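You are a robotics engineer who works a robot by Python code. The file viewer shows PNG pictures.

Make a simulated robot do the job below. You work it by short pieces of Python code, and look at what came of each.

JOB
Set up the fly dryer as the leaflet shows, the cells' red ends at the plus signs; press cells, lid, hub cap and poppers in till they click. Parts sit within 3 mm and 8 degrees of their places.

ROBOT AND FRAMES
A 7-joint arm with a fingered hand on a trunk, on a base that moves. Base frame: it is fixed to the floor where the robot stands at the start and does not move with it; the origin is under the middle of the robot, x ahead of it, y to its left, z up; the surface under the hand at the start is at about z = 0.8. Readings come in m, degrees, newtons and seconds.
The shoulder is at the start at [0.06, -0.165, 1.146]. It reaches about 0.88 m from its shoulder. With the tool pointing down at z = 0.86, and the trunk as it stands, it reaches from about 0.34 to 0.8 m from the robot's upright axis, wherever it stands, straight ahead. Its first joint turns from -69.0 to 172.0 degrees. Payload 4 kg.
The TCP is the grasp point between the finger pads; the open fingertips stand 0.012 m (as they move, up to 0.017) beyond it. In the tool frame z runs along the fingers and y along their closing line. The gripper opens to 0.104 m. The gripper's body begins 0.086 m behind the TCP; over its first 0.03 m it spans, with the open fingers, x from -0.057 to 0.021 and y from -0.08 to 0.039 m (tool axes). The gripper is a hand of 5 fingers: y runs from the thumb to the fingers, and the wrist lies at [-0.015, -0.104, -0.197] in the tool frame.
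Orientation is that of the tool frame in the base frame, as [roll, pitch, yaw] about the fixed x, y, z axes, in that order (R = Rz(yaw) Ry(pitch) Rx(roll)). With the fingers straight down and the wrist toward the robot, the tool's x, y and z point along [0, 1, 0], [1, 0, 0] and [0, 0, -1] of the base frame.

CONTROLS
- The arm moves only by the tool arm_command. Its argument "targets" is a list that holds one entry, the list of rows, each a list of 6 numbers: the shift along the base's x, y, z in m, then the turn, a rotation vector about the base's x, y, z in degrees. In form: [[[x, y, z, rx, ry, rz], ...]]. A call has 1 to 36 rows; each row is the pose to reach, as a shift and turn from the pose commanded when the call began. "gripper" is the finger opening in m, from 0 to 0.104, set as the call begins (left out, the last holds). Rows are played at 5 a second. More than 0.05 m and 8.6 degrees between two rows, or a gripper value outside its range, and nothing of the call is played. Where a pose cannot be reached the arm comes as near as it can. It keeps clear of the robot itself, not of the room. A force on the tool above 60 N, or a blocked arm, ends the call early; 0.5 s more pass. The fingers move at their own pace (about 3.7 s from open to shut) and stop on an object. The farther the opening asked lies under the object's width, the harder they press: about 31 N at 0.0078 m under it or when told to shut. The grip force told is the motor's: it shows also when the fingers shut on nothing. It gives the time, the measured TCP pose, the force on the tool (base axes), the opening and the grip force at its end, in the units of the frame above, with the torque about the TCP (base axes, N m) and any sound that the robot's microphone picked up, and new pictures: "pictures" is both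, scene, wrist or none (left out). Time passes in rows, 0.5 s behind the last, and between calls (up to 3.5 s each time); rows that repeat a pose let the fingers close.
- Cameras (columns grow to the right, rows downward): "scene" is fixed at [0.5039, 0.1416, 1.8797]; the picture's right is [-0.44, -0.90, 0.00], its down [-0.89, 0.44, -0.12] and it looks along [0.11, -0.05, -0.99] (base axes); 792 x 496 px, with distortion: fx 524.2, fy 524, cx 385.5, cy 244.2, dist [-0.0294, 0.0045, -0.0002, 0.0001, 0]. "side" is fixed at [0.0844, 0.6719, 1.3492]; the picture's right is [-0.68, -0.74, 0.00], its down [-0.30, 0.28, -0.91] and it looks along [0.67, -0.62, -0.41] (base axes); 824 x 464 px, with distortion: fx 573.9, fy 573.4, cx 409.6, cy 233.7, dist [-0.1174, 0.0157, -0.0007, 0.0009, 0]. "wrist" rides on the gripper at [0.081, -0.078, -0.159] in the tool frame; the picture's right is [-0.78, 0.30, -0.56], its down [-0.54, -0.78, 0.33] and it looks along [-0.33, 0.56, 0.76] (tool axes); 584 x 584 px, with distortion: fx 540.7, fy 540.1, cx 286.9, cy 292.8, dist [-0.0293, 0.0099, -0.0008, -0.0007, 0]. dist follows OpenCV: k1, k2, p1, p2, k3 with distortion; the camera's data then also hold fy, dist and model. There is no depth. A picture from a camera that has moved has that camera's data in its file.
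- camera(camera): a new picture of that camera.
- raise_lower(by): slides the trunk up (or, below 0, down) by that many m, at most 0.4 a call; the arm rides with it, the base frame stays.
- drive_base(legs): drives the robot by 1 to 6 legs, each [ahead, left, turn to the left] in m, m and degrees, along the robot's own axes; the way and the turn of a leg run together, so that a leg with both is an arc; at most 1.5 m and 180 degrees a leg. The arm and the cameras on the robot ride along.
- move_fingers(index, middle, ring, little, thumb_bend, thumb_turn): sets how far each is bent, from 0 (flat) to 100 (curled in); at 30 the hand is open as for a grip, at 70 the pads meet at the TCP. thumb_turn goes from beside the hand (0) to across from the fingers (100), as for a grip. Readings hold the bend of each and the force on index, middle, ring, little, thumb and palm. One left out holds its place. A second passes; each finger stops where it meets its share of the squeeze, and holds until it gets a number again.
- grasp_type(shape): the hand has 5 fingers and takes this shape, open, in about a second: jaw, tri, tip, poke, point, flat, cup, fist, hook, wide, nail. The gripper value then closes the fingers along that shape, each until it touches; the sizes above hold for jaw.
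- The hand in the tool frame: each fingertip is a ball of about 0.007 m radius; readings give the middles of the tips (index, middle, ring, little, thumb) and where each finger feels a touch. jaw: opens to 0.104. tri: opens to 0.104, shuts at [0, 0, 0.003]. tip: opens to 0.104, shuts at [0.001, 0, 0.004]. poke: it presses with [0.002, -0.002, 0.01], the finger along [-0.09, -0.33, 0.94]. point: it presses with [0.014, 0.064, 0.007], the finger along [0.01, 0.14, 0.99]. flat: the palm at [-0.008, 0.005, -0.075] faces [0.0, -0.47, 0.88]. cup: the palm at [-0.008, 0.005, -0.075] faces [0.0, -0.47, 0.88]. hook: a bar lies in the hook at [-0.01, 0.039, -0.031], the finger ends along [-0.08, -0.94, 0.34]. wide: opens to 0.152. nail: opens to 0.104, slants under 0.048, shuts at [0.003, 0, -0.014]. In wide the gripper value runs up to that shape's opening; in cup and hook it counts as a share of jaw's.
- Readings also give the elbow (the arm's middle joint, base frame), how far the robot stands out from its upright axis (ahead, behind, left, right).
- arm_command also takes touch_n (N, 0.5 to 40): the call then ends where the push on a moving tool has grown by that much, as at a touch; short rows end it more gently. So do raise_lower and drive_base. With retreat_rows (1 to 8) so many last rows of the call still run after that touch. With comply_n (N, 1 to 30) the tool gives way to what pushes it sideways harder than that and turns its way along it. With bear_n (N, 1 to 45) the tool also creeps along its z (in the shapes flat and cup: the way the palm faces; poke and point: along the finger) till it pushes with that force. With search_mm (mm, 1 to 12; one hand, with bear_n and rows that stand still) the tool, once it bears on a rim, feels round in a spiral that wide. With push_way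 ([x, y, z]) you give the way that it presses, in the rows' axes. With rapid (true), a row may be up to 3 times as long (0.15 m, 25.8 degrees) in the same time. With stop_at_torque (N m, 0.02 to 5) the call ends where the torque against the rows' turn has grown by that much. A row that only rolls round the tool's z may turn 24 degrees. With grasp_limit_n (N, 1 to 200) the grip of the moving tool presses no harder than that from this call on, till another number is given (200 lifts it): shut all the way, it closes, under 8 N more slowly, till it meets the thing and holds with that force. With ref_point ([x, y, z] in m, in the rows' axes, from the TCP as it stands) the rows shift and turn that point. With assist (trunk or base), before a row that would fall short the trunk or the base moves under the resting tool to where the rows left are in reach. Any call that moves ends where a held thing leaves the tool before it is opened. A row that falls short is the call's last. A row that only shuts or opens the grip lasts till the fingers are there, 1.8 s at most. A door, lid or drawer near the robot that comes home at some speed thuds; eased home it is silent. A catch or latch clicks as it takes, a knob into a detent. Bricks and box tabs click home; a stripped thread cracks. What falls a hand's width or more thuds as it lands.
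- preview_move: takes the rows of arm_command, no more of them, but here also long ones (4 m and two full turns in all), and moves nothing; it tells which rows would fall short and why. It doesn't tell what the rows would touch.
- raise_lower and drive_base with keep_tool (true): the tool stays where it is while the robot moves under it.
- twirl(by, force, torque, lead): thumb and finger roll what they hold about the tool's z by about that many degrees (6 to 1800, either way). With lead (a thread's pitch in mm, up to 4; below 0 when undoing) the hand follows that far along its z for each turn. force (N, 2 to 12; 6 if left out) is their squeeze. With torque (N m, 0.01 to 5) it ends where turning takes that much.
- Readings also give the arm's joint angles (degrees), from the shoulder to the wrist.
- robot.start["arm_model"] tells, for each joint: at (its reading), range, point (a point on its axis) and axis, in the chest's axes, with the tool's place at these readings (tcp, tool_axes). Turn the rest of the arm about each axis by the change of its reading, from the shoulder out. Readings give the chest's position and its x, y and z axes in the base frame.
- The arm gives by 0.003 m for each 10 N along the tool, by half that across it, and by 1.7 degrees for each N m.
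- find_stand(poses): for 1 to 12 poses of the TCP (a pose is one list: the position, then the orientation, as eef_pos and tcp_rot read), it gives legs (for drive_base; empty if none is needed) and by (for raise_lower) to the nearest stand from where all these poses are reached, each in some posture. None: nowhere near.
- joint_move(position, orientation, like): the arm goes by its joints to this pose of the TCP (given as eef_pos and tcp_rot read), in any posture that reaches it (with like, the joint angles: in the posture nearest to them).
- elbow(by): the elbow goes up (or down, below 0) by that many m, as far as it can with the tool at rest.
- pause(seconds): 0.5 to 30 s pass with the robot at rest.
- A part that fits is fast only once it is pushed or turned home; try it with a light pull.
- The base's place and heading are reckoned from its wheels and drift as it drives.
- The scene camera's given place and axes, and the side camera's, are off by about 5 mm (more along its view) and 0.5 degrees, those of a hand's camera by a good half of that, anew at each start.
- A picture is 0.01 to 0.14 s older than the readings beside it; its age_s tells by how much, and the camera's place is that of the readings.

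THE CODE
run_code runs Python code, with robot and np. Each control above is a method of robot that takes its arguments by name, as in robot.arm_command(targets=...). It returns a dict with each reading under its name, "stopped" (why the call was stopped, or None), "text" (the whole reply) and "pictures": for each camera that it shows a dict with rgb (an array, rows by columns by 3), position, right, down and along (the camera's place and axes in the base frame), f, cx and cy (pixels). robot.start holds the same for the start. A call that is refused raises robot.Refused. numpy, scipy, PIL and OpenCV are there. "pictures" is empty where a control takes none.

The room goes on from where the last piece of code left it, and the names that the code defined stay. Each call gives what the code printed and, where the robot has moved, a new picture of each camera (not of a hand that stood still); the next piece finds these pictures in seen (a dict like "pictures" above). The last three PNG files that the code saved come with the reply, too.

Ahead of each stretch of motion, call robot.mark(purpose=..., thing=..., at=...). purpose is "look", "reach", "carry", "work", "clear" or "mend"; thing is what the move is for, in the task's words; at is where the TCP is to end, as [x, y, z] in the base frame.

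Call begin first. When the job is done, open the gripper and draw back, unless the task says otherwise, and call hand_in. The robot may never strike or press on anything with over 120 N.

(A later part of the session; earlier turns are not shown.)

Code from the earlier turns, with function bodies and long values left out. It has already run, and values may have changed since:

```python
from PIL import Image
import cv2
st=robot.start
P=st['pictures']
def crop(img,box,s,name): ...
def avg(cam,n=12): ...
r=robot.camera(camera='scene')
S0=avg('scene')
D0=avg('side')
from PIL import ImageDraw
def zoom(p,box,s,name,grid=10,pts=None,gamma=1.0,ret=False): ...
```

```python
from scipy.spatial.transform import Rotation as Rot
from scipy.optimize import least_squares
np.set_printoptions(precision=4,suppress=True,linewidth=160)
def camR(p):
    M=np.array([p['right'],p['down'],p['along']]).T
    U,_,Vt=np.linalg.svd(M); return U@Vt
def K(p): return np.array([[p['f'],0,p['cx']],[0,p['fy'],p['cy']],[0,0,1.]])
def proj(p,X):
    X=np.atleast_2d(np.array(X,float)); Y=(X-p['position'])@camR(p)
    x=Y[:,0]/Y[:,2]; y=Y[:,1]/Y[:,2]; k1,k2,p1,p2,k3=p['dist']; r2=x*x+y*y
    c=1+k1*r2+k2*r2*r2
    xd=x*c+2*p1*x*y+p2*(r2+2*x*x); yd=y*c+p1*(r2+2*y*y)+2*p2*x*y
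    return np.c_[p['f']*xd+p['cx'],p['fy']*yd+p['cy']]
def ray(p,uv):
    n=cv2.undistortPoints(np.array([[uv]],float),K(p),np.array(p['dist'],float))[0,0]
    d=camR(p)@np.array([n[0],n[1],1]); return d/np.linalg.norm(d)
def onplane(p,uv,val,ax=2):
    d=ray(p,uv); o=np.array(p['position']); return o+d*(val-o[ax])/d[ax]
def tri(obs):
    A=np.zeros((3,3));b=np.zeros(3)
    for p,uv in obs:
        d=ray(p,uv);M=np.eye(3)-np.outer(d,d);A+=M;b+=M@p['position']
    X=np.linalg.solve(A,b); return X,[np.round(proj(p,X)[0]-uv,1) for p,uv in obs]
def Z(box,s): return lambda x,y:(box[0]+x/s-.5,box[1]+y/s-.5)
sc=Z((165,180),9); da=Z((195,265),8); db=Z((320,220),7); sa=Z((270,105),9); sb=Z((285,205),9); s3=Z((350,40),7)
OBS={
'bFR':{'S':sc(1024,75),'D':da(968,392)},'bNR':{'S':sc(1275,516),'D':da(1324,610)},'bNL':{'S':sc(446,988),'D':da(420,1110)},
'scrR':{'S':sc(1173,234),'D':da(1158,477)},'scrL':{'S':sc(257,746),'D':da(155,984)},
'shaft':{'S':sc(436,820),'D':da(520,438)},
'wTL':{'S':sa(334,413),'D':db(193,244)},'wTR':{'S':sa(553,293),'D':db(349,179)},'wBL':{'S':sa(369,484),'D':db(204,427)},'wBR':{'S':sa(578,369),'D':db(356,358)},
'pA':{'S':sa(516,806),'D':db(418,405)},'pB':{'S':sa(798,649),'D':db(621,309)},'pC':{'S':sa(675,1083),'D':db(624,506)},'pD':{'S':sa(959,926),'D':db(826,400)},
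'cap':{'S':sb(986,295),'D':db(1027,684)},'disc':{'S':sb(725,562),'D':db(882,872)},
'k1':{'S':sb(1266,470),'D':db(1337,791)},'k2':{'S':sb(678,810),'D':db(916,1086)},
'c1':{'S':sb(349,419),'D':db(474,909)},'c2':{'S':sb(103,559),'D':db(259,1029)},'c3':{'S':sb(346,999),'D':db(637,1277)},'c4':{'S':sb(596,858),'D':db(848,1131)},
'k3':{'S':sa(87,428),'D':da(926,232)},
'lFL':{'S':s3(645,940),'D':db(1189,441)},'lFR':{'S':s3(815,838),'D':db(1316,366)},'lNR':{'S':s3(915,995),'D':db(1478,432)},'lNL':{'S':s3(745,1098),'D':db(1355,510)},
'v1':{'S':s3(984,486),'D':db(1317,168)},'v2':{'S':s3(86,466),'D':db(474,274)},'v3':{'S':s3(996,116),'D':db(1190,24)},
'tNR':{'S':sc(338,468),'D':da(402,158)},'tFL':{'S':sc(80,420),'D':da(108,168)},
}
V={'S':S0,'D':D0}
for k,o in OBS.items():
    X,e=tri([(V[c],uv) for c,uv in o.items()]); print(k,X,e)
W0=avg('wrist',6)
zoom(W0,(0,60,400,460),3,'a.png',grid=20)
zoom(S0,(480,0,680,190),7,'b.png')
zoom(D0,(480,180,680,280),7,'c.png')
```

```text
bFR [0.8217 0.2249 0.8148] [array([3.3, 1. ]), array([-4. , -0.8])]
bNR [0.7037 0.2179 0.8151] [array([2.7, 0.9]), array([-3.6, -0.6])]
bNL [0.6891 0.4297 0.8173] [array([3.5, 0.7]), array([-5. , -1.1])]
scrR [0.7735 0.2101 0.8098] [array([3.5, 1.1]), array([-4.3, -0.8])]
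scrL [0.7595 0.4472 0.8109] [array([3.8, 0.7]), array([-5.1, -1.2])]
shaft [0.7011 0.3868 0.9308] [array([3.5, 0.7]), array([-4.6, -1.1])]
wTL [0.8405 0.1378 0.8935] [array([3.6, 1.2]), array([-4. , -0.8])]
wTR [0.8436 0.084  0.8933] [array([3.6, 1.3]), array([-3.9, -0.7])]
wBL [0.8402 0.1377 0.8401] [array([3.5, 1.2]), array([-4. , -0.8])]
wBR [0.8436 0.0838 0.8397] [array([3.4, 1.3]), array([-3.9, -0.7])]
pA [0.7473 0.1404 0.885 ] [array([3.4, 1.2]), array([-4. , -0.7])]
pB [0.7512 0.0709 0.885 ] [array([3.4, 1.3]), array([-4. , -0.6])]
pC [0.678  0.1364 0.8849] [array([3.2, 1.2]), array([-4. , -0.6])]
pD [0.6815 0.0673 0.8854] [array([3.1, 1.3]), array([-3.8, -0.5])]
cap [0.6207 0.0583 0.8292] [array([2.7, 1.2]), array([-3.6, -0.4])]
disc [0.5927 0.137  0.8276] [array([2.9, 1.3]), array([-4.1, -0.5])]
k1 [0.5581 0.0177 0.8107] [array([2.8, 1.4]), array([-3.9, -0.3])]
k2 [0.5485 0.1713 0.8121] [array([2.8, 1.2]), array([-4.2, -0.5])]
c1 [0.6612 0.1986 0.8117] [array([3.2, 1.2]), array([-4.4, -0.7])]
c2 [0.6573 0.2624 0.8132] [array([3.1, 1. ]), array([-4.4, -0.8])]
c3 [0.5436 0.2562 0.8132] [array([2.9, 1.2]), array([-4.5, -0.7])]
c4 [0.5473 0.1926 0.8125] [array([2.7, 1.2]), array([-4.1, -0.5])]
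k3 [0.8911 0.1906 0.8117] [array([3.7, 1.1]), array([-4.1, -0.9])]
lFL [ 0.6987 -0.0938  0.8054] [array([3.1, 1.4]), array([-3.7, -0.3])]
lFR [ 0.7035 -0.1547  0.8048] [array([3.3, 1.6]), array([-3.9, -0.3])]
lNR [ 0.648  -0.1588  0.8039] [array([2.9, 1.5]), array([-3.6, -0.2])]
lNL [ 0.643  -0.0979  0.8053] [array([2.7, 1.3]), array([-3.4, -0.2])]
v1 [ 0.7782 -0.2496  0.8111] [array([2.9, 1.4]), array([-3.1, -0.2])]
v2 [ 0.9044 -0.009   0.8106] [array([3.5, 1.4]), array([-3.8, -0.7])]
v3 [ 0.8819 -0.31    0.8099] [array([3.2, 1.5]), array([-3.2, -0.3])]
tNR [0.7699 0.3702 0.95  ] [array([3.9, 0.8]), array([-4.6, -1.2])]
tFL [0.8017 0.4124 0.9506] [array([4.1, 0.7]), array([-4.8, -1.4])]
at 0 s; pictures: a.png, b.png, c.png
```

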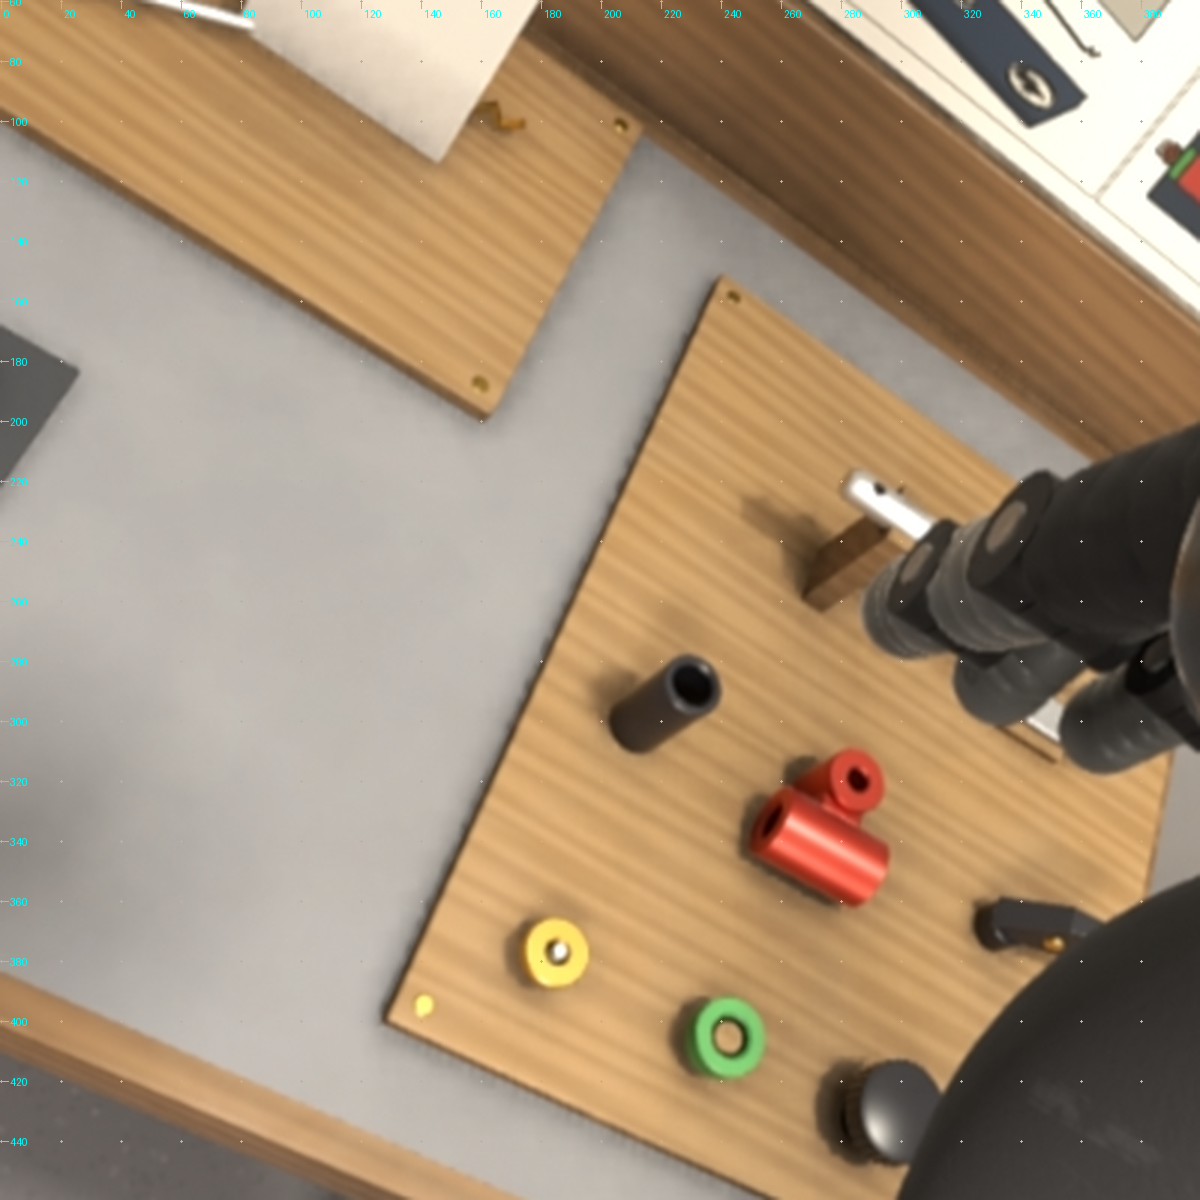

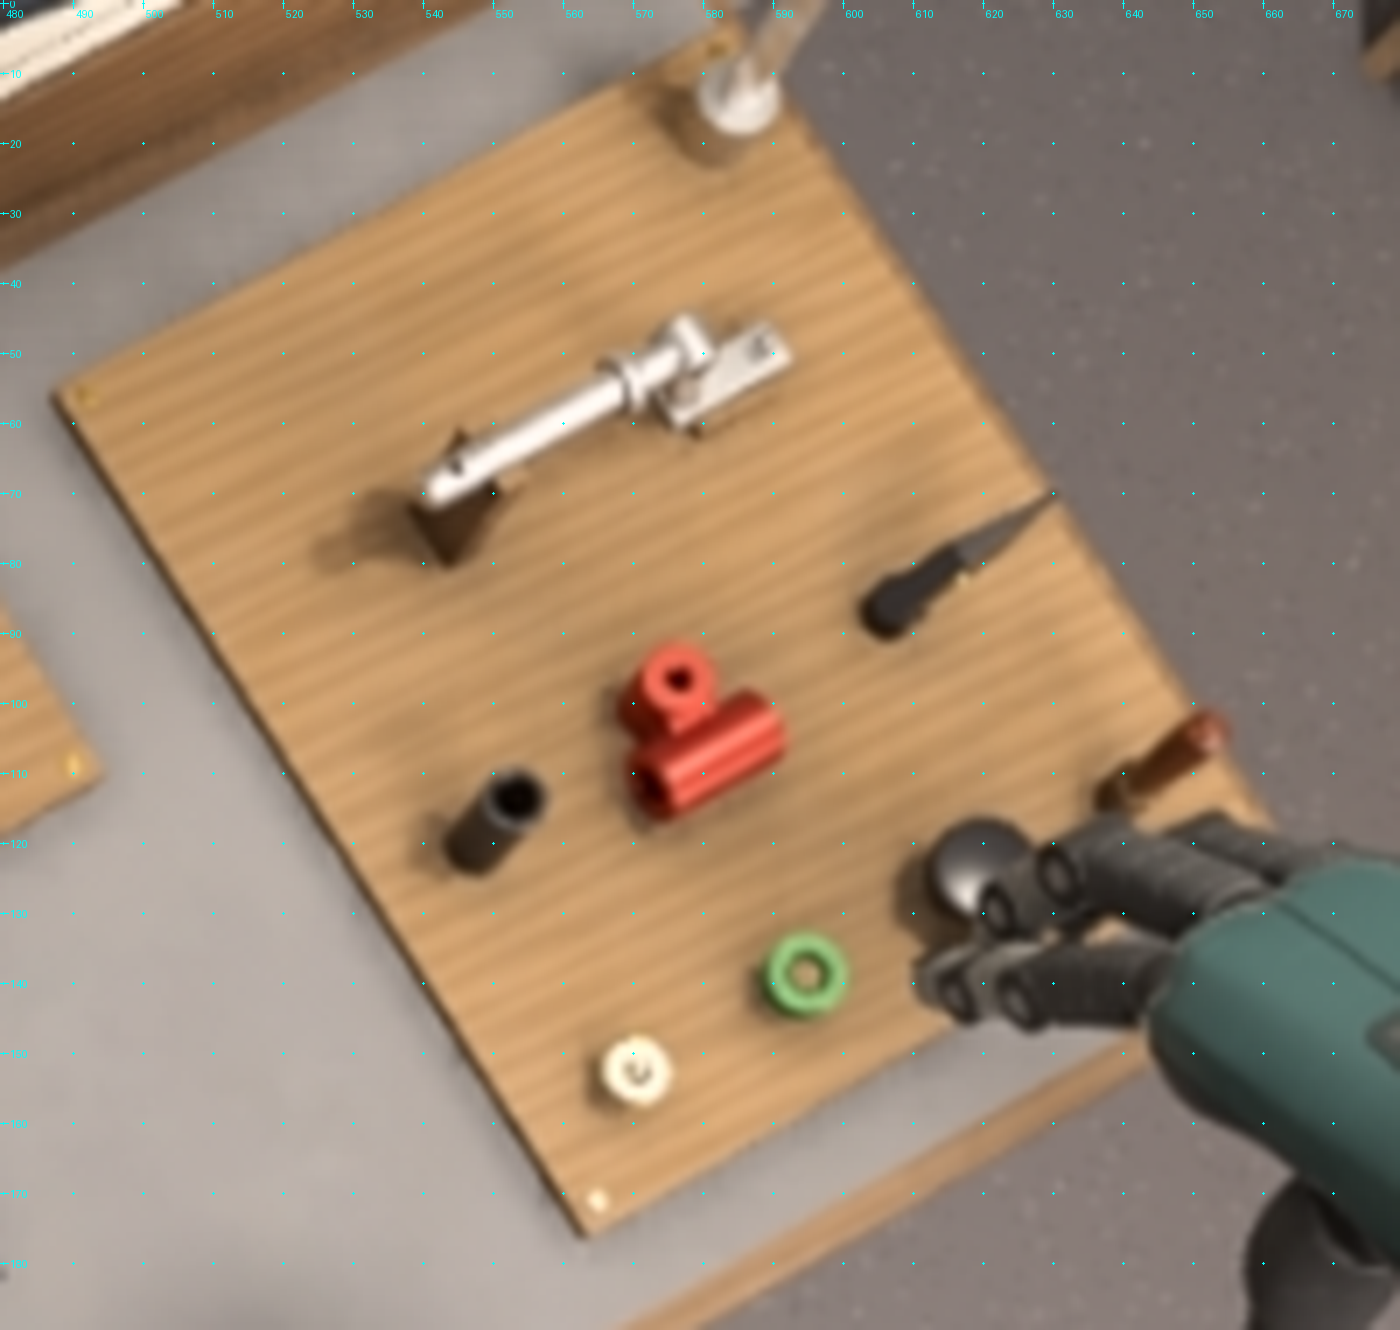

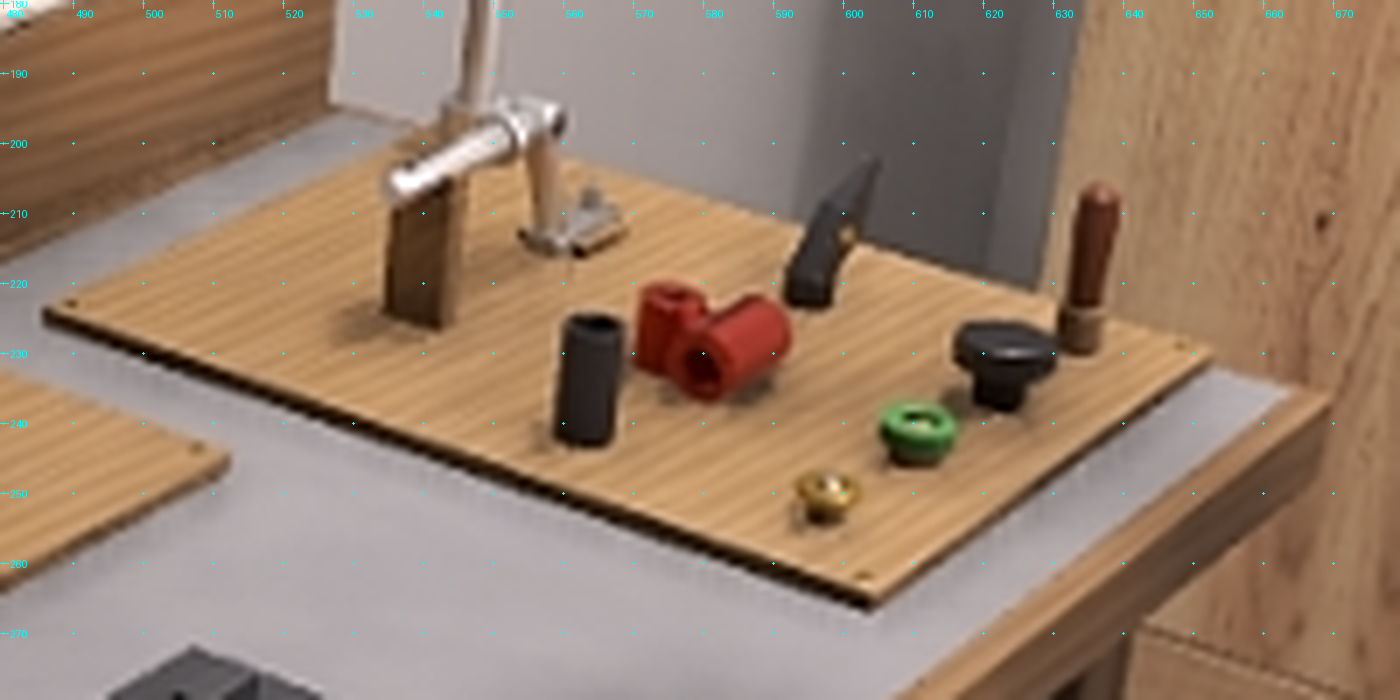

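```python
wa=Z((0,60),3); s4=Z((480,0),7); d4=Z((480,180),7)
V['W0']=W0; W0['stand']=0
OBS['v1']['W0']=wa(480,383); OBS['v3']['W0']=wa(733,296); OBS['lNR']['W0']=wa(80,371)
OBS['v4']={'S':s3(749,111),'W0':wa(621,125)}
OBS['v5']={'S':s4(598,1200),'D':d4(863,575),'W0':wa(424,1005)}
OBS['tube']={'S':s4(516,797),'D':d4(595,322),'W0':wa(692,684)}
OBS['green']={'S':s4(806,973),'D':d4(919,419),'W0':wa(730,1037)}
OBS['red']={'S':s4(679,679),'D':d4(672,294),'W0':wa(857,779)}
OBS['brass']={'S':s4(638,1070),'D':d4(828,487),'W0':wa(557,952)}
for k in ['tNR','tFL']: OBS.pop(k,None)
SAMEZ=[['k1','k2','k3','c1','c2','c3','c4','v1','v2','v3','v4','v5'],['pA','pB','pC','pD'],['wTL','wTR'],['wBL','wBR'],['scrL','scrR']]
def corr(p,c,sd=None):
    q=dict(p); R=camR(p); pos=np.array(p['position'])+R@c[:3]; R=R@Rot.from_rotvec(c[3:6]).as_matrix()
    if sd is not None:
        Rz=Rot.from_rotvec([0,0,sd[2]]).as_matrix(); c0=np.array([.7,.2,0]); pos=c0+Rz@(pos-c0)+[sd[0],sd[1],0]; R=Rz@R
    q['position']=pos; q['right'],q['down'],q['along']=R.T; return q
CAL={'S':np.zeros(6),'D':np.zeros(6),'W':np.zeros(6)}; PT={}; CUR=0; SIG={}
def BA(verbose=True,pv=(.0003,.0007)):
    global CAL,PT,VC
    names=[k for k,o in OBS.items() if len(o)>=2 or any(k in g for g in SAMEZ)]
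    wv=[k for k in V if k[0]=='W' and any(k in OBS[n] for n in names)]
    stands=sorted({V[k]['stand'] for k in wv}-{CUR})
    X0=[PT[k] if k in PT else (tri([(V[c],uv) for c,uv in OBS[k].items()])[0] if len(OBS[k])>1 else onplane(V[list(OBS[k])[0]],list(OBS[k].values())[0],.81)) for k in names]
    n0=18+3*len(stands); n1=n0+6*len(wv)
    x0=np.r_[CAL['S'],CAL['D'],CAL['W'],np.zeros(n1-18),np.ravel(X0)]
    idx={c:[i for i,k in enumerate(names) if c in OBS[k]] for c in ['S','D']+wv}
    uv={c:np.array([OBS[names[i]][c] for i in idx[c]]) for c in idx}
    sg={c:np.array([SIG.get(names[i],1.) for i in idx[c]])[:,None] for c in idx}
    def cams(x):
        C={'S':corr(V['S'],x[0:6]),'D':corr(V['D'],x[6:12])}
        for j,k in enumerate(wv):
            s=V[k]['stand']; sd=None if s==CUR else x[18+3*stands.index(s):21+3*stands.index(s)]
            C[k]=corr(V[k],x[12:18]+x[n0+6*j:n0+6*j+6],sd)
        return C
    def res(x):
        C=cams(x); X=x[n1:].reshape(-1,3); r=[]
        for c in idx: r.append(((proj(C[c],X[idx[c]])-uv[c])/sg[c]/(.25 if c in 'SD' else .5)).ravel())
        a=np.radians(.5)
        r+= [x[0:6]/[.004,.004,.007,a,a,a],x[6:12]/[.004,.004,.007,a,a,a],x[12:18]/[.0025,.0025,.004,a*.6,a*.6,a*.6]]
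        r.append(x[18:n0]/np.tile([.01,.01,.015],len(stands)))
        r.append(x[n0:n1]/np.tile([pv[0]]*3+[pv[1]]*3,len(wv)))
        for g in SAMEZ:
            z=np.array([X[names.index(k),2] for k in g if k in names]); r.append((z-z.mean())/.0002)
        return np.concatenate(r)
    s=least_squares(res,x0,x_scale=.001,loss='soft_l1',f_scale=2.); x=s.x
    CAL={'S':x[0:6],'D':x[6:12],'W':x[12:18]}; VC=cams(x)
    cov=np.linalg.inv(s.jac.T@s.jac); sd=np.sqrt(np.diag(cov))
    for i,k in enumerate(names): PT[k]=x[n1+3*i:n1+3*i+3]
    print('cost',s.cost,'n',len(s.fun)-len(x))
    for j,k in enumerate(CAL): print(k,CAL[k][:3]*1e3,np.degrees(CAL[k][3:]),'sd',sd[6*j:6*j+3]*1e3,np.degrees(sd[6*j+3:6*j+6]))
    print('stands',stands,x[18:n0])
    if verbose:
        for i,k in enumerate(names):
            if verbose is True or k in verbose: print(k,PT[k],np.round(sd[n1+3*i:n1+3*i+3]*1e3,1),{c:np.round(proj(VC[c],PT[k])[0]-u,1).tolist() for c,u in OBS[k].items()})
BA()
```

```text
cost 327.78148653792033 n 74
S [-0.0536 -1.6597  2.7422] [-0.225   0.4376  0.1942] sd [2.8891 3.3675 4.4245] [0.2017 0.1501 0.2052]
D [-1.4284 -1.9189 -1.7647] [ 0.0533 -0.1723  0.0718] sd [3.2782 3.1543 5.0168] [0.0728 0.19   0.1183]
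W [-0.545   1.037  -0.4873] [-0.03    0.2183 -0.575 ] sd [2.3062 2.3678 3.2877] [0.2305 0.2676 0.2346]
stands [] []
bFR [0.8202 0.2229 0.8161] [4.  3.3 4.5] {'S': [-0.2, -0.1], 'D': [0.2, 0.0]}
bNR [0.7028 0.2161 0.8165] [3.5 3.1 4.5] {'S': [-0.7, -0.1], 'D': [0.4, 0.1]}
bNL [0.6885 0.4274 0.8175] [3.6 3.8 4.5] {'S': [0.0, 0.0], 'D': [-0.0, -0.0]}
scrR [0.7722 0.208  0.8111] [3.8 3.2 4.5] {'S': [0.1, 0.0], 'D': [-0.1, -0.0]}
scrL [0.7587 0.4449 0.8111] [3.9 3.9 4.5] {'S': [0.1, 0.0], 'D': [-0.1, -0.0]}
shaft [0.7007 0.3848 0.9314] [3.4 3.5 3.9] {'S': [-0.2, -0.0], 'D': [0.1, 0.0]}
wTL [0.8387 0.1361 0.8952] [4.  3.1 4.1] {'S': [0.1, 0.0], 'D': [-0.1, -0.0]}
wTR [0.8417 0.0825 0.8953] [4.  3.  4.1] {'S': [0.1, 0.0], 'D': [-0.1, -0.0]}
wBL [0.8385 0.1359 0.8417] [4.1 3.1 4.4] {'S': [0.0, -0.0], 'D': [-0.0, 0.0]}
wBR [0.8416 0.0822 0.8417] [4.1 3.1 4.4] {'S': [-0.0, 0.0], 'D': [0.0, -0.0]}
pA [0.7459 0.1387 0.8868] [3.6 2.9 4.1] {'S': [0.0, 0.1], 'D': [-0.0, -0.1]}
pB [0.7498 0.0693 0.8869] [3.6 2.9 4.1] {'S': [0.1, 0.0], 'D': [-0.1, 0.0]}
pC [0.6769 0.1346 0.8868] [3.3 2.8 4.1] {'S': [0.0, 0.1], 'D': [-0.0, -0.1]}
pD [0.6805 0.0654 0.8869] [3.3 2.8 4.1] {'S': [0.0, -0.1], 'D': [-0.0, 0.2]}
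cap [0.6197 0.0565 0.831 ] [3.2 2.8 4.4] {'S': [-0.2, -0.1], 'D': [0.2, 0.0]}
disc [0.5919 0.1349 0.829 ] [3.1 2.8 4.4] {'S': [0.0, 0.0], 'D': [-0.0, -0.0]}
k1 [0.5568 0.0162 0.8132] [3.  2.8 4.5] {'S': [-0.0, 0.2], 'D': [-0.0, -0.2]}
k2 [0.5478 0.1691 0.8133] [3.  2.8 4.5] {'S': [0.0, 0.0], 'D': [-0.0, -0.1]}
c1 [0.66   0.1965 0.8133] [3.4 3.  4.5] {'S': [0.2, 0.2], 'D': [-0.2, -0.2]}
c2 [0.6569 0.26   0.8134] [3.4 3.1 4.5] {'S': [0.1, -0.2], 'D': [-0.0, 0.2]}
c3 [0.5433 0.2537 0.8134] [3.  3.  4.5] {'S': [0.2, -0.0], 'D': [-0.1, 0.1]}
c4 [0.5468 0.1904 0.8133] [3.  2.8 4.5] {'S': [-0.1, -0.1], 'D': [0.1, 0.1]}
k3 [0.889  0.1887 0.8133] [4.4 3.3 4.5] {'S': [-0.0, 0.0], 'D': [0.0, -0.0]}
lFL [ 0.6969 -0.095   0.808 ] [3.6 3.1 4.6] {'S': [0.0, 0.0], 'D': [-0.0, -0.0]}
lFR [ 0.7016 -0.1558  0.8075] [3.7 3.3 4.6] {'S': [0.3, 0.1], 'D': [-0.4, -0.0]}
lNR [ 0.6544 -0.166   0.8017] [7.1 5.3 6.2] {'S': [0.3, -4.1], 'D': [-1.7, -0.3], 'W0': [-21.1, 46.5]}
lNL [ 0.6414 -0.0992  0.8078] [3.4 3.  4.6] {'S': [-0.2, -0.1], 'D': [0.2, 0.0]}
v1 [ 0.7757 -0.2503  0.8134] [4.1 3.6 4.5] {'S': [-0.2, -0.1], 'D': [0.3, 0.4], 'W0': [0.4, -0.1]}
v2 [ 0.9017 -0.0101  0.8133] [4.6 3.3 4.5] {'S': [0.0, 0.1], 'D': [-0.0, -0.1]}
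v3 [ 0.8786 -0.3097  0.8133] [4.8 4.  4.5] {'S': [-0.2, -0.0], 'D': [0.1, 0.1], 'W0': [0.2, 0.1]}
v4 [ 0.9133 -0.2422  0.8133] [4.9 3.8 4.5] {'S': [-0.1, 0.1], 'W0': [0.4, 0.1]}
v5 [ 0.5861 -0.3282  0.8133] [3.5 3.8 4.5] {'S': [0.1, 0.2], 'D': [0.2, -0.1], 'W0': [0.1, -0.7]}
tube [ 0.6992 -0.3477  0.8528] [3.9 3.9 4.3] {'S': [-0.0, 0.3], 'D': [-0.1, 0.1], 'W0': [0.6, -0.2]}
green [ 0.6183 -0.413   0.8262] [3.7 4.3 4.6] {'S': [0.3, -0.0], 'D': [-0.0, 0.1], 'W0': [-0.3, -0.3]}
red [ 0.7131 -0.4167  0.8384] [4.1 4.3 4.5] {'S': [-0.0, -0.1], 'D': [-0.0, -0.1], 'W0': [-0.2, 0.2]}
brass [ 0.615  -0.3538  0.8233] [3.6 3.9 4.5] {'S': [-0.0, 0.0], 'D': [0.1, 0.0], 'W0': [0.1, -0.2]}
at 0 s; pictures: none, as the robot has not moved
```

```python
OBS['lFR']['W0']=OBS['lNR'].pop('W0'); BA(verbose=['k1','shaft','lFR','bNR','wTL'])
S,D=VC['S'],VC['D']
for n,a,b in [('L far-left',sc(770,414),da(763,550)),('R far right',sc(1005,282),da(1003,432)),('R far inner',sc(938,320),da(935,466)),('L far inner',sc(840,373),da(838,512)),
 ('cellfar red end',sb(193,665),db(386,1052)),('cellnear blk end',sb(308,858),db(555,1160)),('tNR',sc(338,468),da(402,158)),('tFL',sc(80,420),da(108,168)),('peg',sb(1030,388),db(1099,767)),
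 ('lid handle TL',s3(737,970),db(1291,408)),('lid handle NR',s3(830,955),db(1378,395))]:
    print(n,*tri([(S,a),(D,b)]))
zt=.838
for n,b in [('L near-left',da(938,658)),('L near inner',da(1005,625)),('R near right',da(1172,540)),('R near inner',da(1108,575))]: print(n,onplane(D,b,zt))
print('L near-left bottom',onplane(D,da(943,750),.817))
for a in [sc(1100,328),sc(1153,422)]: print('plus',onplane(S,a,.817))
for z in (0,.3,.6): print('cab',z,onplane(S,(212,457),z),onplane(S,(192,418),z))
print('edge',onplane(S,(440,265),.81),onplane(S,(192,415),.81),onplane(S,(45,495),.81))
print('base',onplane(S,(425,400),.3),onplane(S,(515,358),.3),onplane(S,(575,455),.3))
zoom(S0,(0,330,330,496),4,'a.png',grid=20)
zoom(D0,(400,230,824,464),3,'b.png',grid=20)
zoom(D0,(600,0,824,180),6,'c.png',grid=20)
```

```text
cost 18.699381907105977 n 74
S [0.177  2.0306 4.1867] [-0.0841  0.3722  0.2024] sd [2.855  3.3103 4.4215] [0.1975 0.1479 0.1918]
D [-1.5494 -1.1839 -1.8548] [ 0.0636 -0.1916  0.0851] sd [3.1887 3.0376 5.0244] [0.0711 0.1811 0.1115]
W [0.6823 0.1333 0.8211] [-0.0907 -0.102  -0.158 ] sd [2.2978 2.2791 3.2706] [0.223  0.2378 0.19  ]
stands [] []
bNR [0.7021 0.2173 0.8167] [3.5 3.1 4.4] {'S': [-0.7, -0.1], 'D': [0.4, 0.1]}
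shaft [0.6998 0.3857 0.9316] [3.4 3.5 3.8] {'S': [-0.2, -0.0], 'D': [0.2, 0.0]}
wTL [0.8378 0.1374 0.8954] [4. 3. 4.] {'S': [0.1, 0.0], 'D': [-0.1, -0.0]}
k1 [0.5564 0.0176 0.8134] [3.  2.7 4.3] {'S': [-0.0, 0.2], 'D': [-0.0, -0.2]}
lFR [ 0.701  -0.1544  0.8075] [3.6 3.1 4.3] {'S': [0.4, 0.1], 'D': [-0.3, 0.0], 'W0': [-0.0, -0.1]}
L far-left [0.7684 0.3056 0.838 ] [array([-0.1, -0. ]), array([0.1, 0. ])]
R far right [0.7718 0.246  0.8383] [array([-0., -0.]), array([0.1, 0. ])]
R far inner [0.7709 0.2631 0.8379] [array([-0.1, -0. ]), array([0.1, 0. ])]
L far inner [0.7696 0.2875 0.8383] [array([0., 0.]), array([-0., -0.])]
cellfar red end [0.6241 0.2523 0.8217] [array([0.2, 0.1]), array([-0.3, -0.1])]
cellnear blk end [0.5744 0.2483 0.8206] [array([0.1, 0. ]), array([-0.1, -0. ])]
tNR [0.768  0.3692 0.9509] [array([-0.1, -0. ]), array([0.1, 0. ])]
tFL [0.7998 0.4112 0.9513] [array([-0.1, -0. ]), array([0.1, 0. ])]
peg [0.5967 0.0571 0.8182] [array([0.1, 0. ]), array([-0.1, -0. ])]
lid handle TL [ 0.6743 -0.1104  0.821 ] [array([-0.2, -0.1]), array([0.3, 0. ])]
lid handle NR [ 0.6662 -0.1381  0.818 ] [array([-0., -0.]), array([0., 0.])]
L near-left [0.7149 0.3003 0.838 ]
L near inner [0.7153 0.2845 0.838 ]
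R near right [0.7171 0.2434 0.838 ]
R near inner [0.7157 0.2599 0.838 ]
L near-left bottom [0.7147 0.3012 0.817 ]
plus [0.758  0.2332 0.817 ]
plus [0.733  0.2317 0.817 ]
cab 0 [0.3083 0.897  0.    ] [0.4587 0.9047 0.    ]
cab 0.3 [0.3394 0.7762 0.3   ] [0.4657 0.7827 0.3   ]
cab 0.6 [0.3704 0.6555 0.6   ] [0.4727 0.6607 0.6   ]
edge [ 0.5282 -0.0023  0.81  ] [0.4829 0.5729 0.81  ] [0.4716 0.8971 0.81  ]
base [0.2073 0.1499 0.3   ] [ 0.1951 -0.1436  0.3   ] [-0.1303 -0.1693  0.3   ]
at 0 s; pictures: a.png, b.png, c.png
```

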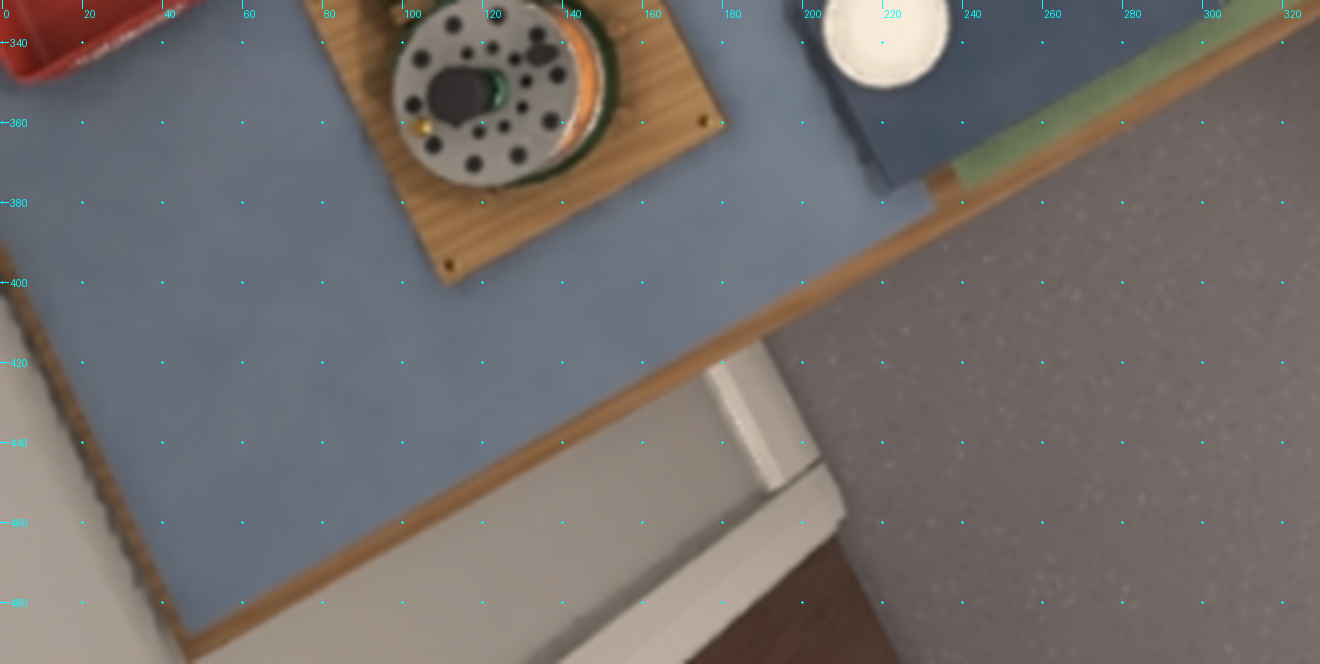

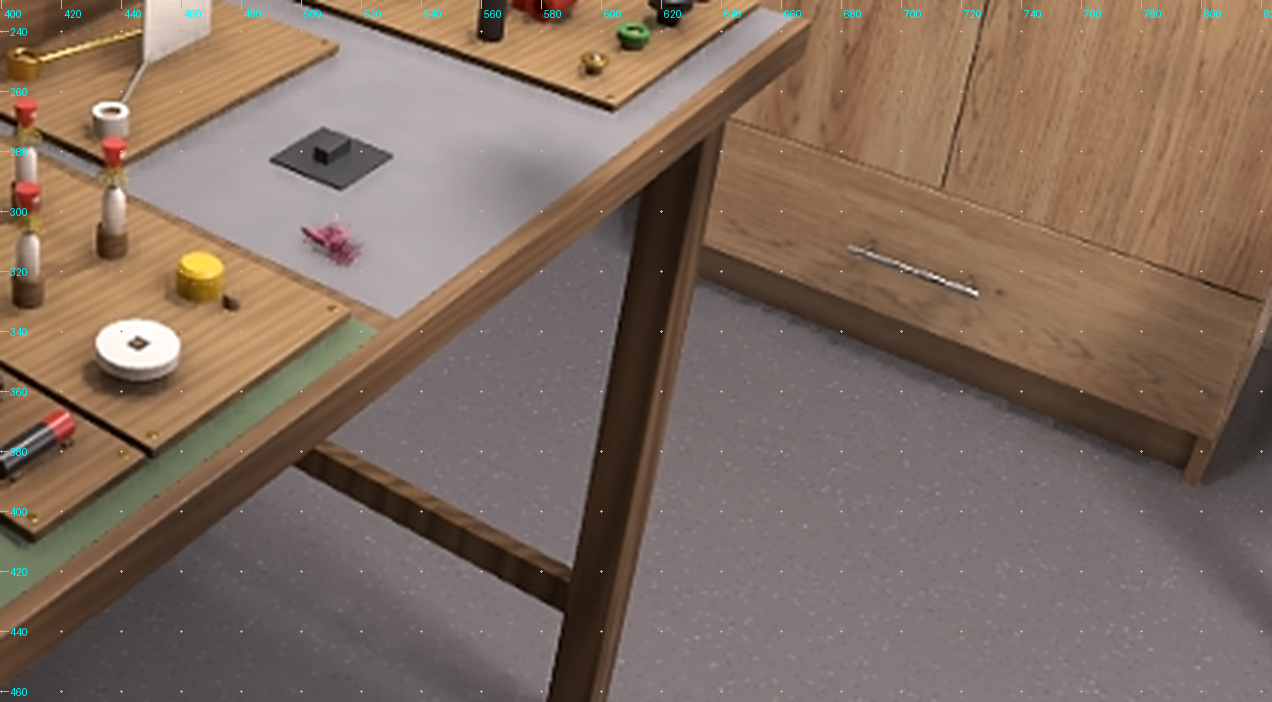

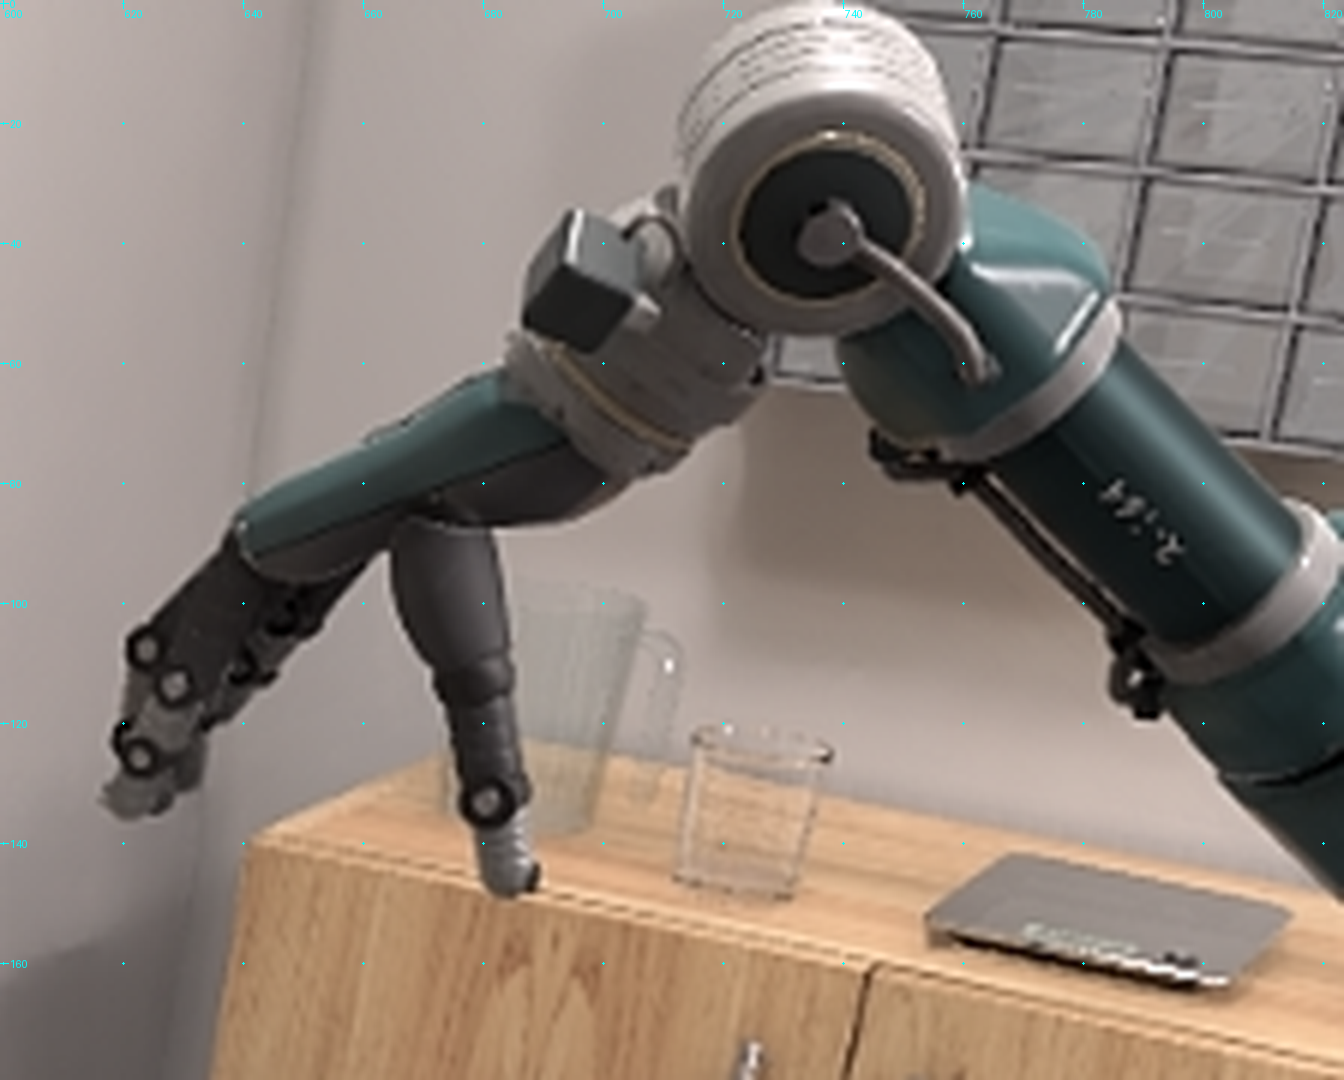

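```python
AM=st['arm_model']; q0=np.array(AM['at']); RG=np.array(AM['range']); AP=np.array(AM['point']); AX=np.array(AM['axis']); AX/=np.linalg.norm(AX,axis=1)[:,None]
T0=np.array(AM['tcp']); U,_,Vt=np.linalg.svd(np.array(AM['tool_axes']).T); TR0=U@Vt
def rodr(a,t):
    Kx=np.array([[0,-a[2],a[1]],[a[2],0,-a[0]],[-a[1],a[0],0]]); return np.eye(3)+np.sin(t)*Kx+(1-np.cos(t))*Kx@Kx
def fk(q):
    R=np.eye(3);t=np.zeros(3);ps=[];ax=[]
    for i in range(7):
        ps.append(R@AP[i]+t); ax.append(R@AX[i]); Ri=rodr(AX[i],np.radians(q[i]-q0[i])); t=t+R@(AP[i]-Ri@AP[i]); R=R@Ri
    return R@T0+t,R@TR0,np.array(ps),np.array(ax)
MID=RG.mean(1); HR=(RG[:,1]-RG[:,0])/2
def ik(p,R,q,it=60):
    q=np.array(q,float)
    for k in range(it):
        pp,RR,ps,ax=fk(q); e=np.r_[p-pp,.2*Rot.from_matrix(R@RR.T).as_rotvec()]
        J=np.r_[np.cross(ax,pp-ps).T,.2*ax.T]; Ji=J.T@np.linalg.inv(J@J.T+1e-4*np.eye(6))
        u=(q-MID)/HR; g=-np.sign(u)*np.abs(u)**5*.5*(k<it-5)
        dq=Ji@e+(np.eye(7)-Ji@J)@g; dq*=min(1,.3/(np.abs(dq).max()+1e-9)); q=np.clip(q+np.degrees(dq),RG[:,0],RG[:,1])
    pp,RR,ps,ax=fk(q); return q,np.linalg.norm(np.r_[p-pp,.2*Rot.from_matrix(R@RR.T).as_rotvec()]),ps
def rv(ax,deg):
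    a={'x':[1,0,0],'y':[0,1,0],'z':[0,0,1]}[ax] if isinstance(ax,str) else ax
    return Rot.from_rotvec(np.radians(deg)*np.array(a,float)).as_matrix()
G0=np.array([[0,1,0],[1,0,0],[0,0,-1.]]).T
YAW=3.3
def Gd(psi=0): return rv('z',YAW+psi)@G0
def Gi(phi,): # tool z along the shaft; phi=0: wrist left, camera on top; phi=-90?? see print
    return rv('z',YAW)@rv('x',phi)@rv('y',-90)@rv('z',-90)@G0
print(Gi(0),Gi(45))
poses={'cell':((.575,.222,.825),Gd(0)),'cell-90':((.626,.226,.86),Gd(-90)),'cell-180':((.626,.226,.825),Gd(-180)),'hold':((.755,.274,.83),Gd(0)),'c+90':((.626,.226,.86),Gd(90)),'cell+180':((.626,.226,.825),Gd(180)),'hold+180':((.73,.274,.83),Gd(180)),'h+90':((.73,.274,.86),Gd(90)),
'lid':((.671,-.125,.82),Gd(0)),'disc-45':((.591,.136,.825),Gd(-45)),'disc-90':((.591,.136,.825),Gd(-90)),'ins0':((.745,.387,.931),Gi(0)),'pre0':((.63,.387,.931),Gi(0)),'pre45':((.63,.387,.931),Gi(45)),'pre90':((.63,.387,.931),Gi(90)),'pre-30':((.63,.387,.931),Gi(-30)),
'wheel':((.848,.11,.9),Gd(0)),'wheelon':((.735,.387,.966),Gd(0)),'pop-45':((.75,.07,.85),Gd(-45)),'pop-90':((.75,.07,.85),Gd(-90))}
def teststand(x,y,h,z):
    Rc=rv('z',h); c=np.array([x,y,z]); q=q0
    print('stand',x,y,h,z)
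    for k,(p,R) in poses.items():
        if k in('hold','lid','wheel'): q=q0
        q,e,ps=ik(Rc.T@(np.array(p)-c),Rc.T@R,q); m=np.minimum(q-RG[:,0],RG[:,1]-q)
        print('  %-9s'%k,np.round(q),'err %.3f margin %.0f j%d'%(e,m.min(),m.argmin()+1),'elbow',np.round(Rc@ps[3]+c,2))
teststand(.1,.4,0,1.2); teststand(.15,.45,0,1.25)
```

```text
[[ 0.      0.0576  0.9983]
 [ 0.     -0.9983  0.0576]
 [ 1.      0.     -0.    ]] [[ 0.0407  0.0407  0.9983]
 [-0.7059 -0.7059  0.0576]
 [ 0.7071 -0.7071 -0.    ]]
stand 0.1 0.4 0 1.2
  cell      [  53.   63.  -81.  120. -152.   60. -111.] err 0.000 margin 12 j5 elbow [ 0.3  -0.06  1.1 ]
  cell-90   [  92.   30. -118.   94. -107.   96.  -26.] err 0.000 margin 19 j6 elbow [0.46 0.08 1.2 ]
  cell-180  [  81.   26. -108.   57.  -68.  100.   26.] err 0.000 margin 15 j6 elbow [0.47 0.11 1.15]
  hold      [  78.   37. -102.   82. -132.   47. -117.] err 0.000 margin 32 j5 elbow [0.43 0.05 1.14]
  c+90      [  51.   40.  -47.   74.  -87.   84. -172.] err 0.285 margin 0 j7 elbow [0.38 0.03 1.04]
  cell+180  [  68.    3.  -69.   19.  -90.  115. -172.] err 0.605 margin 0 j6 elbow [0.48 0.24 1.08]
  hold+180  [  73.   -0.  -73.   19.  -85.  111. -170.] err 0.608 margin 2 j7 elbow [0.49 0.26 1.11]
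  h+90      [  74.   11.  -56.   11.  -84.   84. -172.] err 0.383 margin 0 j7 elbow [0.48 0.19 1.12]
  lid       [  43.   66.  -51.   59.  -89.   41. -172.] err 0.109 margin 0 j7 elbow [ 0.27 -0.07  1.1 ]
  disc-45   [  71.   61. -100.  114. -147.   80.  -70.] err 0.000 margin 17 j5 elbow [ 0.33 -0.05  1.14]
  disc-90   [  85.   46. -114.  101. -120.   95.  -31.] err 0.000 margin 20 j6 elbow [0.41 0.01 1.17]
  ins0      [  87.   -6. -142.   79. -150.  105.   55.] err 0.000 margin 5 j3 elbow [0.49 0.28 1.17]
  pre0      [  91.  -13. -147.   99. -134.  115.   74.] err 0.019 margin 0 j3 elbow [0.49 0.33 1.19]
  pre45     [  96.    1. -136.  111. -141.  100.  100.] err 0.000 margin 11 j3 elbow [0.5  0.25 1.22]
  pre90     [  83.   28. -116.  122. -164.   82.  111.] err 0.004 margin 0 j5 elbow [0.46 0.1  1.16]
  pre-30    [  87.  -18. -147.   94. -139.  115.   52.] err 0.112 margin 0 j3 elbow [0.48 0.36 1.17]
  wheel     [  82.   38.  -94.   50.  -97.   42. -167.] err 0.000 margin 5 j7 elbow [0.43 0.04 1.16]
  wheelon   [  94.   28. -102.   91. -121.   63. -109.] err 0.000 margin 43 j5 elbow [0.47 0.1  1.22]
  pop-45    [  80.   49. -101.   78. -132.   63.  -92.] err 0.000 margin 32 j5 elbow [ 0.39 -0.    1.16]
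  pop-90    [  83.   33. -108.   59. -117.   85.  -61.] err 0.000 margin 30 j6 elbow [0.45 0.07 1.16]
stand 0.15 0.45 0 1.25
  cell      [  15.   67.  -51.  121. -160.   52. -119.] err 0.000 margin 4 j5 elbow [ 0.26 -0.02  1.12]
  cell-90   [  84.   40. -117.  103. -118.   95.  -23.] err 0.000 margin 20 j6 elbow [0.48 0.08 1.22]
  cell-180  [  75.   36. -105.   67.  -75.   95.   27.] err 0.000 margin 20 j6 elbow [0.48 0.11 1.17]
  hold      [  67.   47.  -96.   89. -142.   45. -116.] err 0.000 margin 22 j5 elbow [0.43 0.05 1.15]
  c+90      [  40.   46.  -41.   78.  -87.   82. -172.] err 0.309 margin 0 j7 elbow [0.38 0.05 1.07]
  cell+180  [ 70.  37. -97.  67. -80.  99.  28.] err 0.000 margin 16 j6 elbow [0.47 0.1  1.15]
  hold+180  [ 71.   3. -95.   7. -86. 107.   1.] err 0.002 margin 5 j4 elbow [0.53 0.29 1.14]
  h+90      [ 78. -23. -84.   2. -75. 115. -35.] err 0.601 margin 0 j2 elbow [0.51 0.44 1.19]
  lid       [  27.   60.  -26.   48.  -89.   46. -172.] err 0.176 margin 0 j7 elbow [ 0.3 -0.   1.1]
  disc-45   [  52.   69.  -89.  116. -158.   73.  -71.] err 0.000 margin 6 j5 elbow [ 0.32 -0.02  1.17]
  disc-90   [  73.   56. -110.  106. -131.   92.  -31.] err 0.000 margin 23 j6 elbow [0.4  0.02 1.18]
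  ins0      [  82.   -1. -147.   86. -153.  110.   64.] err 0.002 margin 0 j3 elbow [0.54 0.31 1.19]
  pre0      [  83.  -11. -147.  103. -136.  115.   84.] err 0.069 margin 0 j3 elbow [0.54 0.36 1.2 ]
  pre45     [  89.    4. -144.  117. -148.  105.  109.] err 0.000 margin 3 j3 elbow [0.55 0.28 1.23]
  pre90     [  81.   32. -129.  129. -164.   84.  120.] err 0.067 margin 0 j5 elbow [0.5  0.12 1.2 ]
  pre-30    [  80.  -19. -147.   98. -134.  115.   65.] err 0.166 margin 0 j3 elbow [0.52 0.41 1.18]
  wheel     [  77.   48.  -96.   59.  -98.   36. -167.] err 0.000 margin 5 j7 elbow [0.44 0.05 1.19]
  wheelon   [  87.   39. -101.  104. -132.   64. -106.] err 0.000 margin 32 j5 elbow [0.48 0.09 1.23]
  pop-45    [  71.   57.  -97.   82. -139.   58.  -91.] err 0.000 margin 25 j5 elbow [0.4  0.01 1.18]
  pop-90    [  78.   43. -107.   67. -123.   81.  -57.] err 0.000 margin 34 j6 elbow [0.46 0.07 1.19]
at 0 s; pictures: none, as the robot has not moved
```

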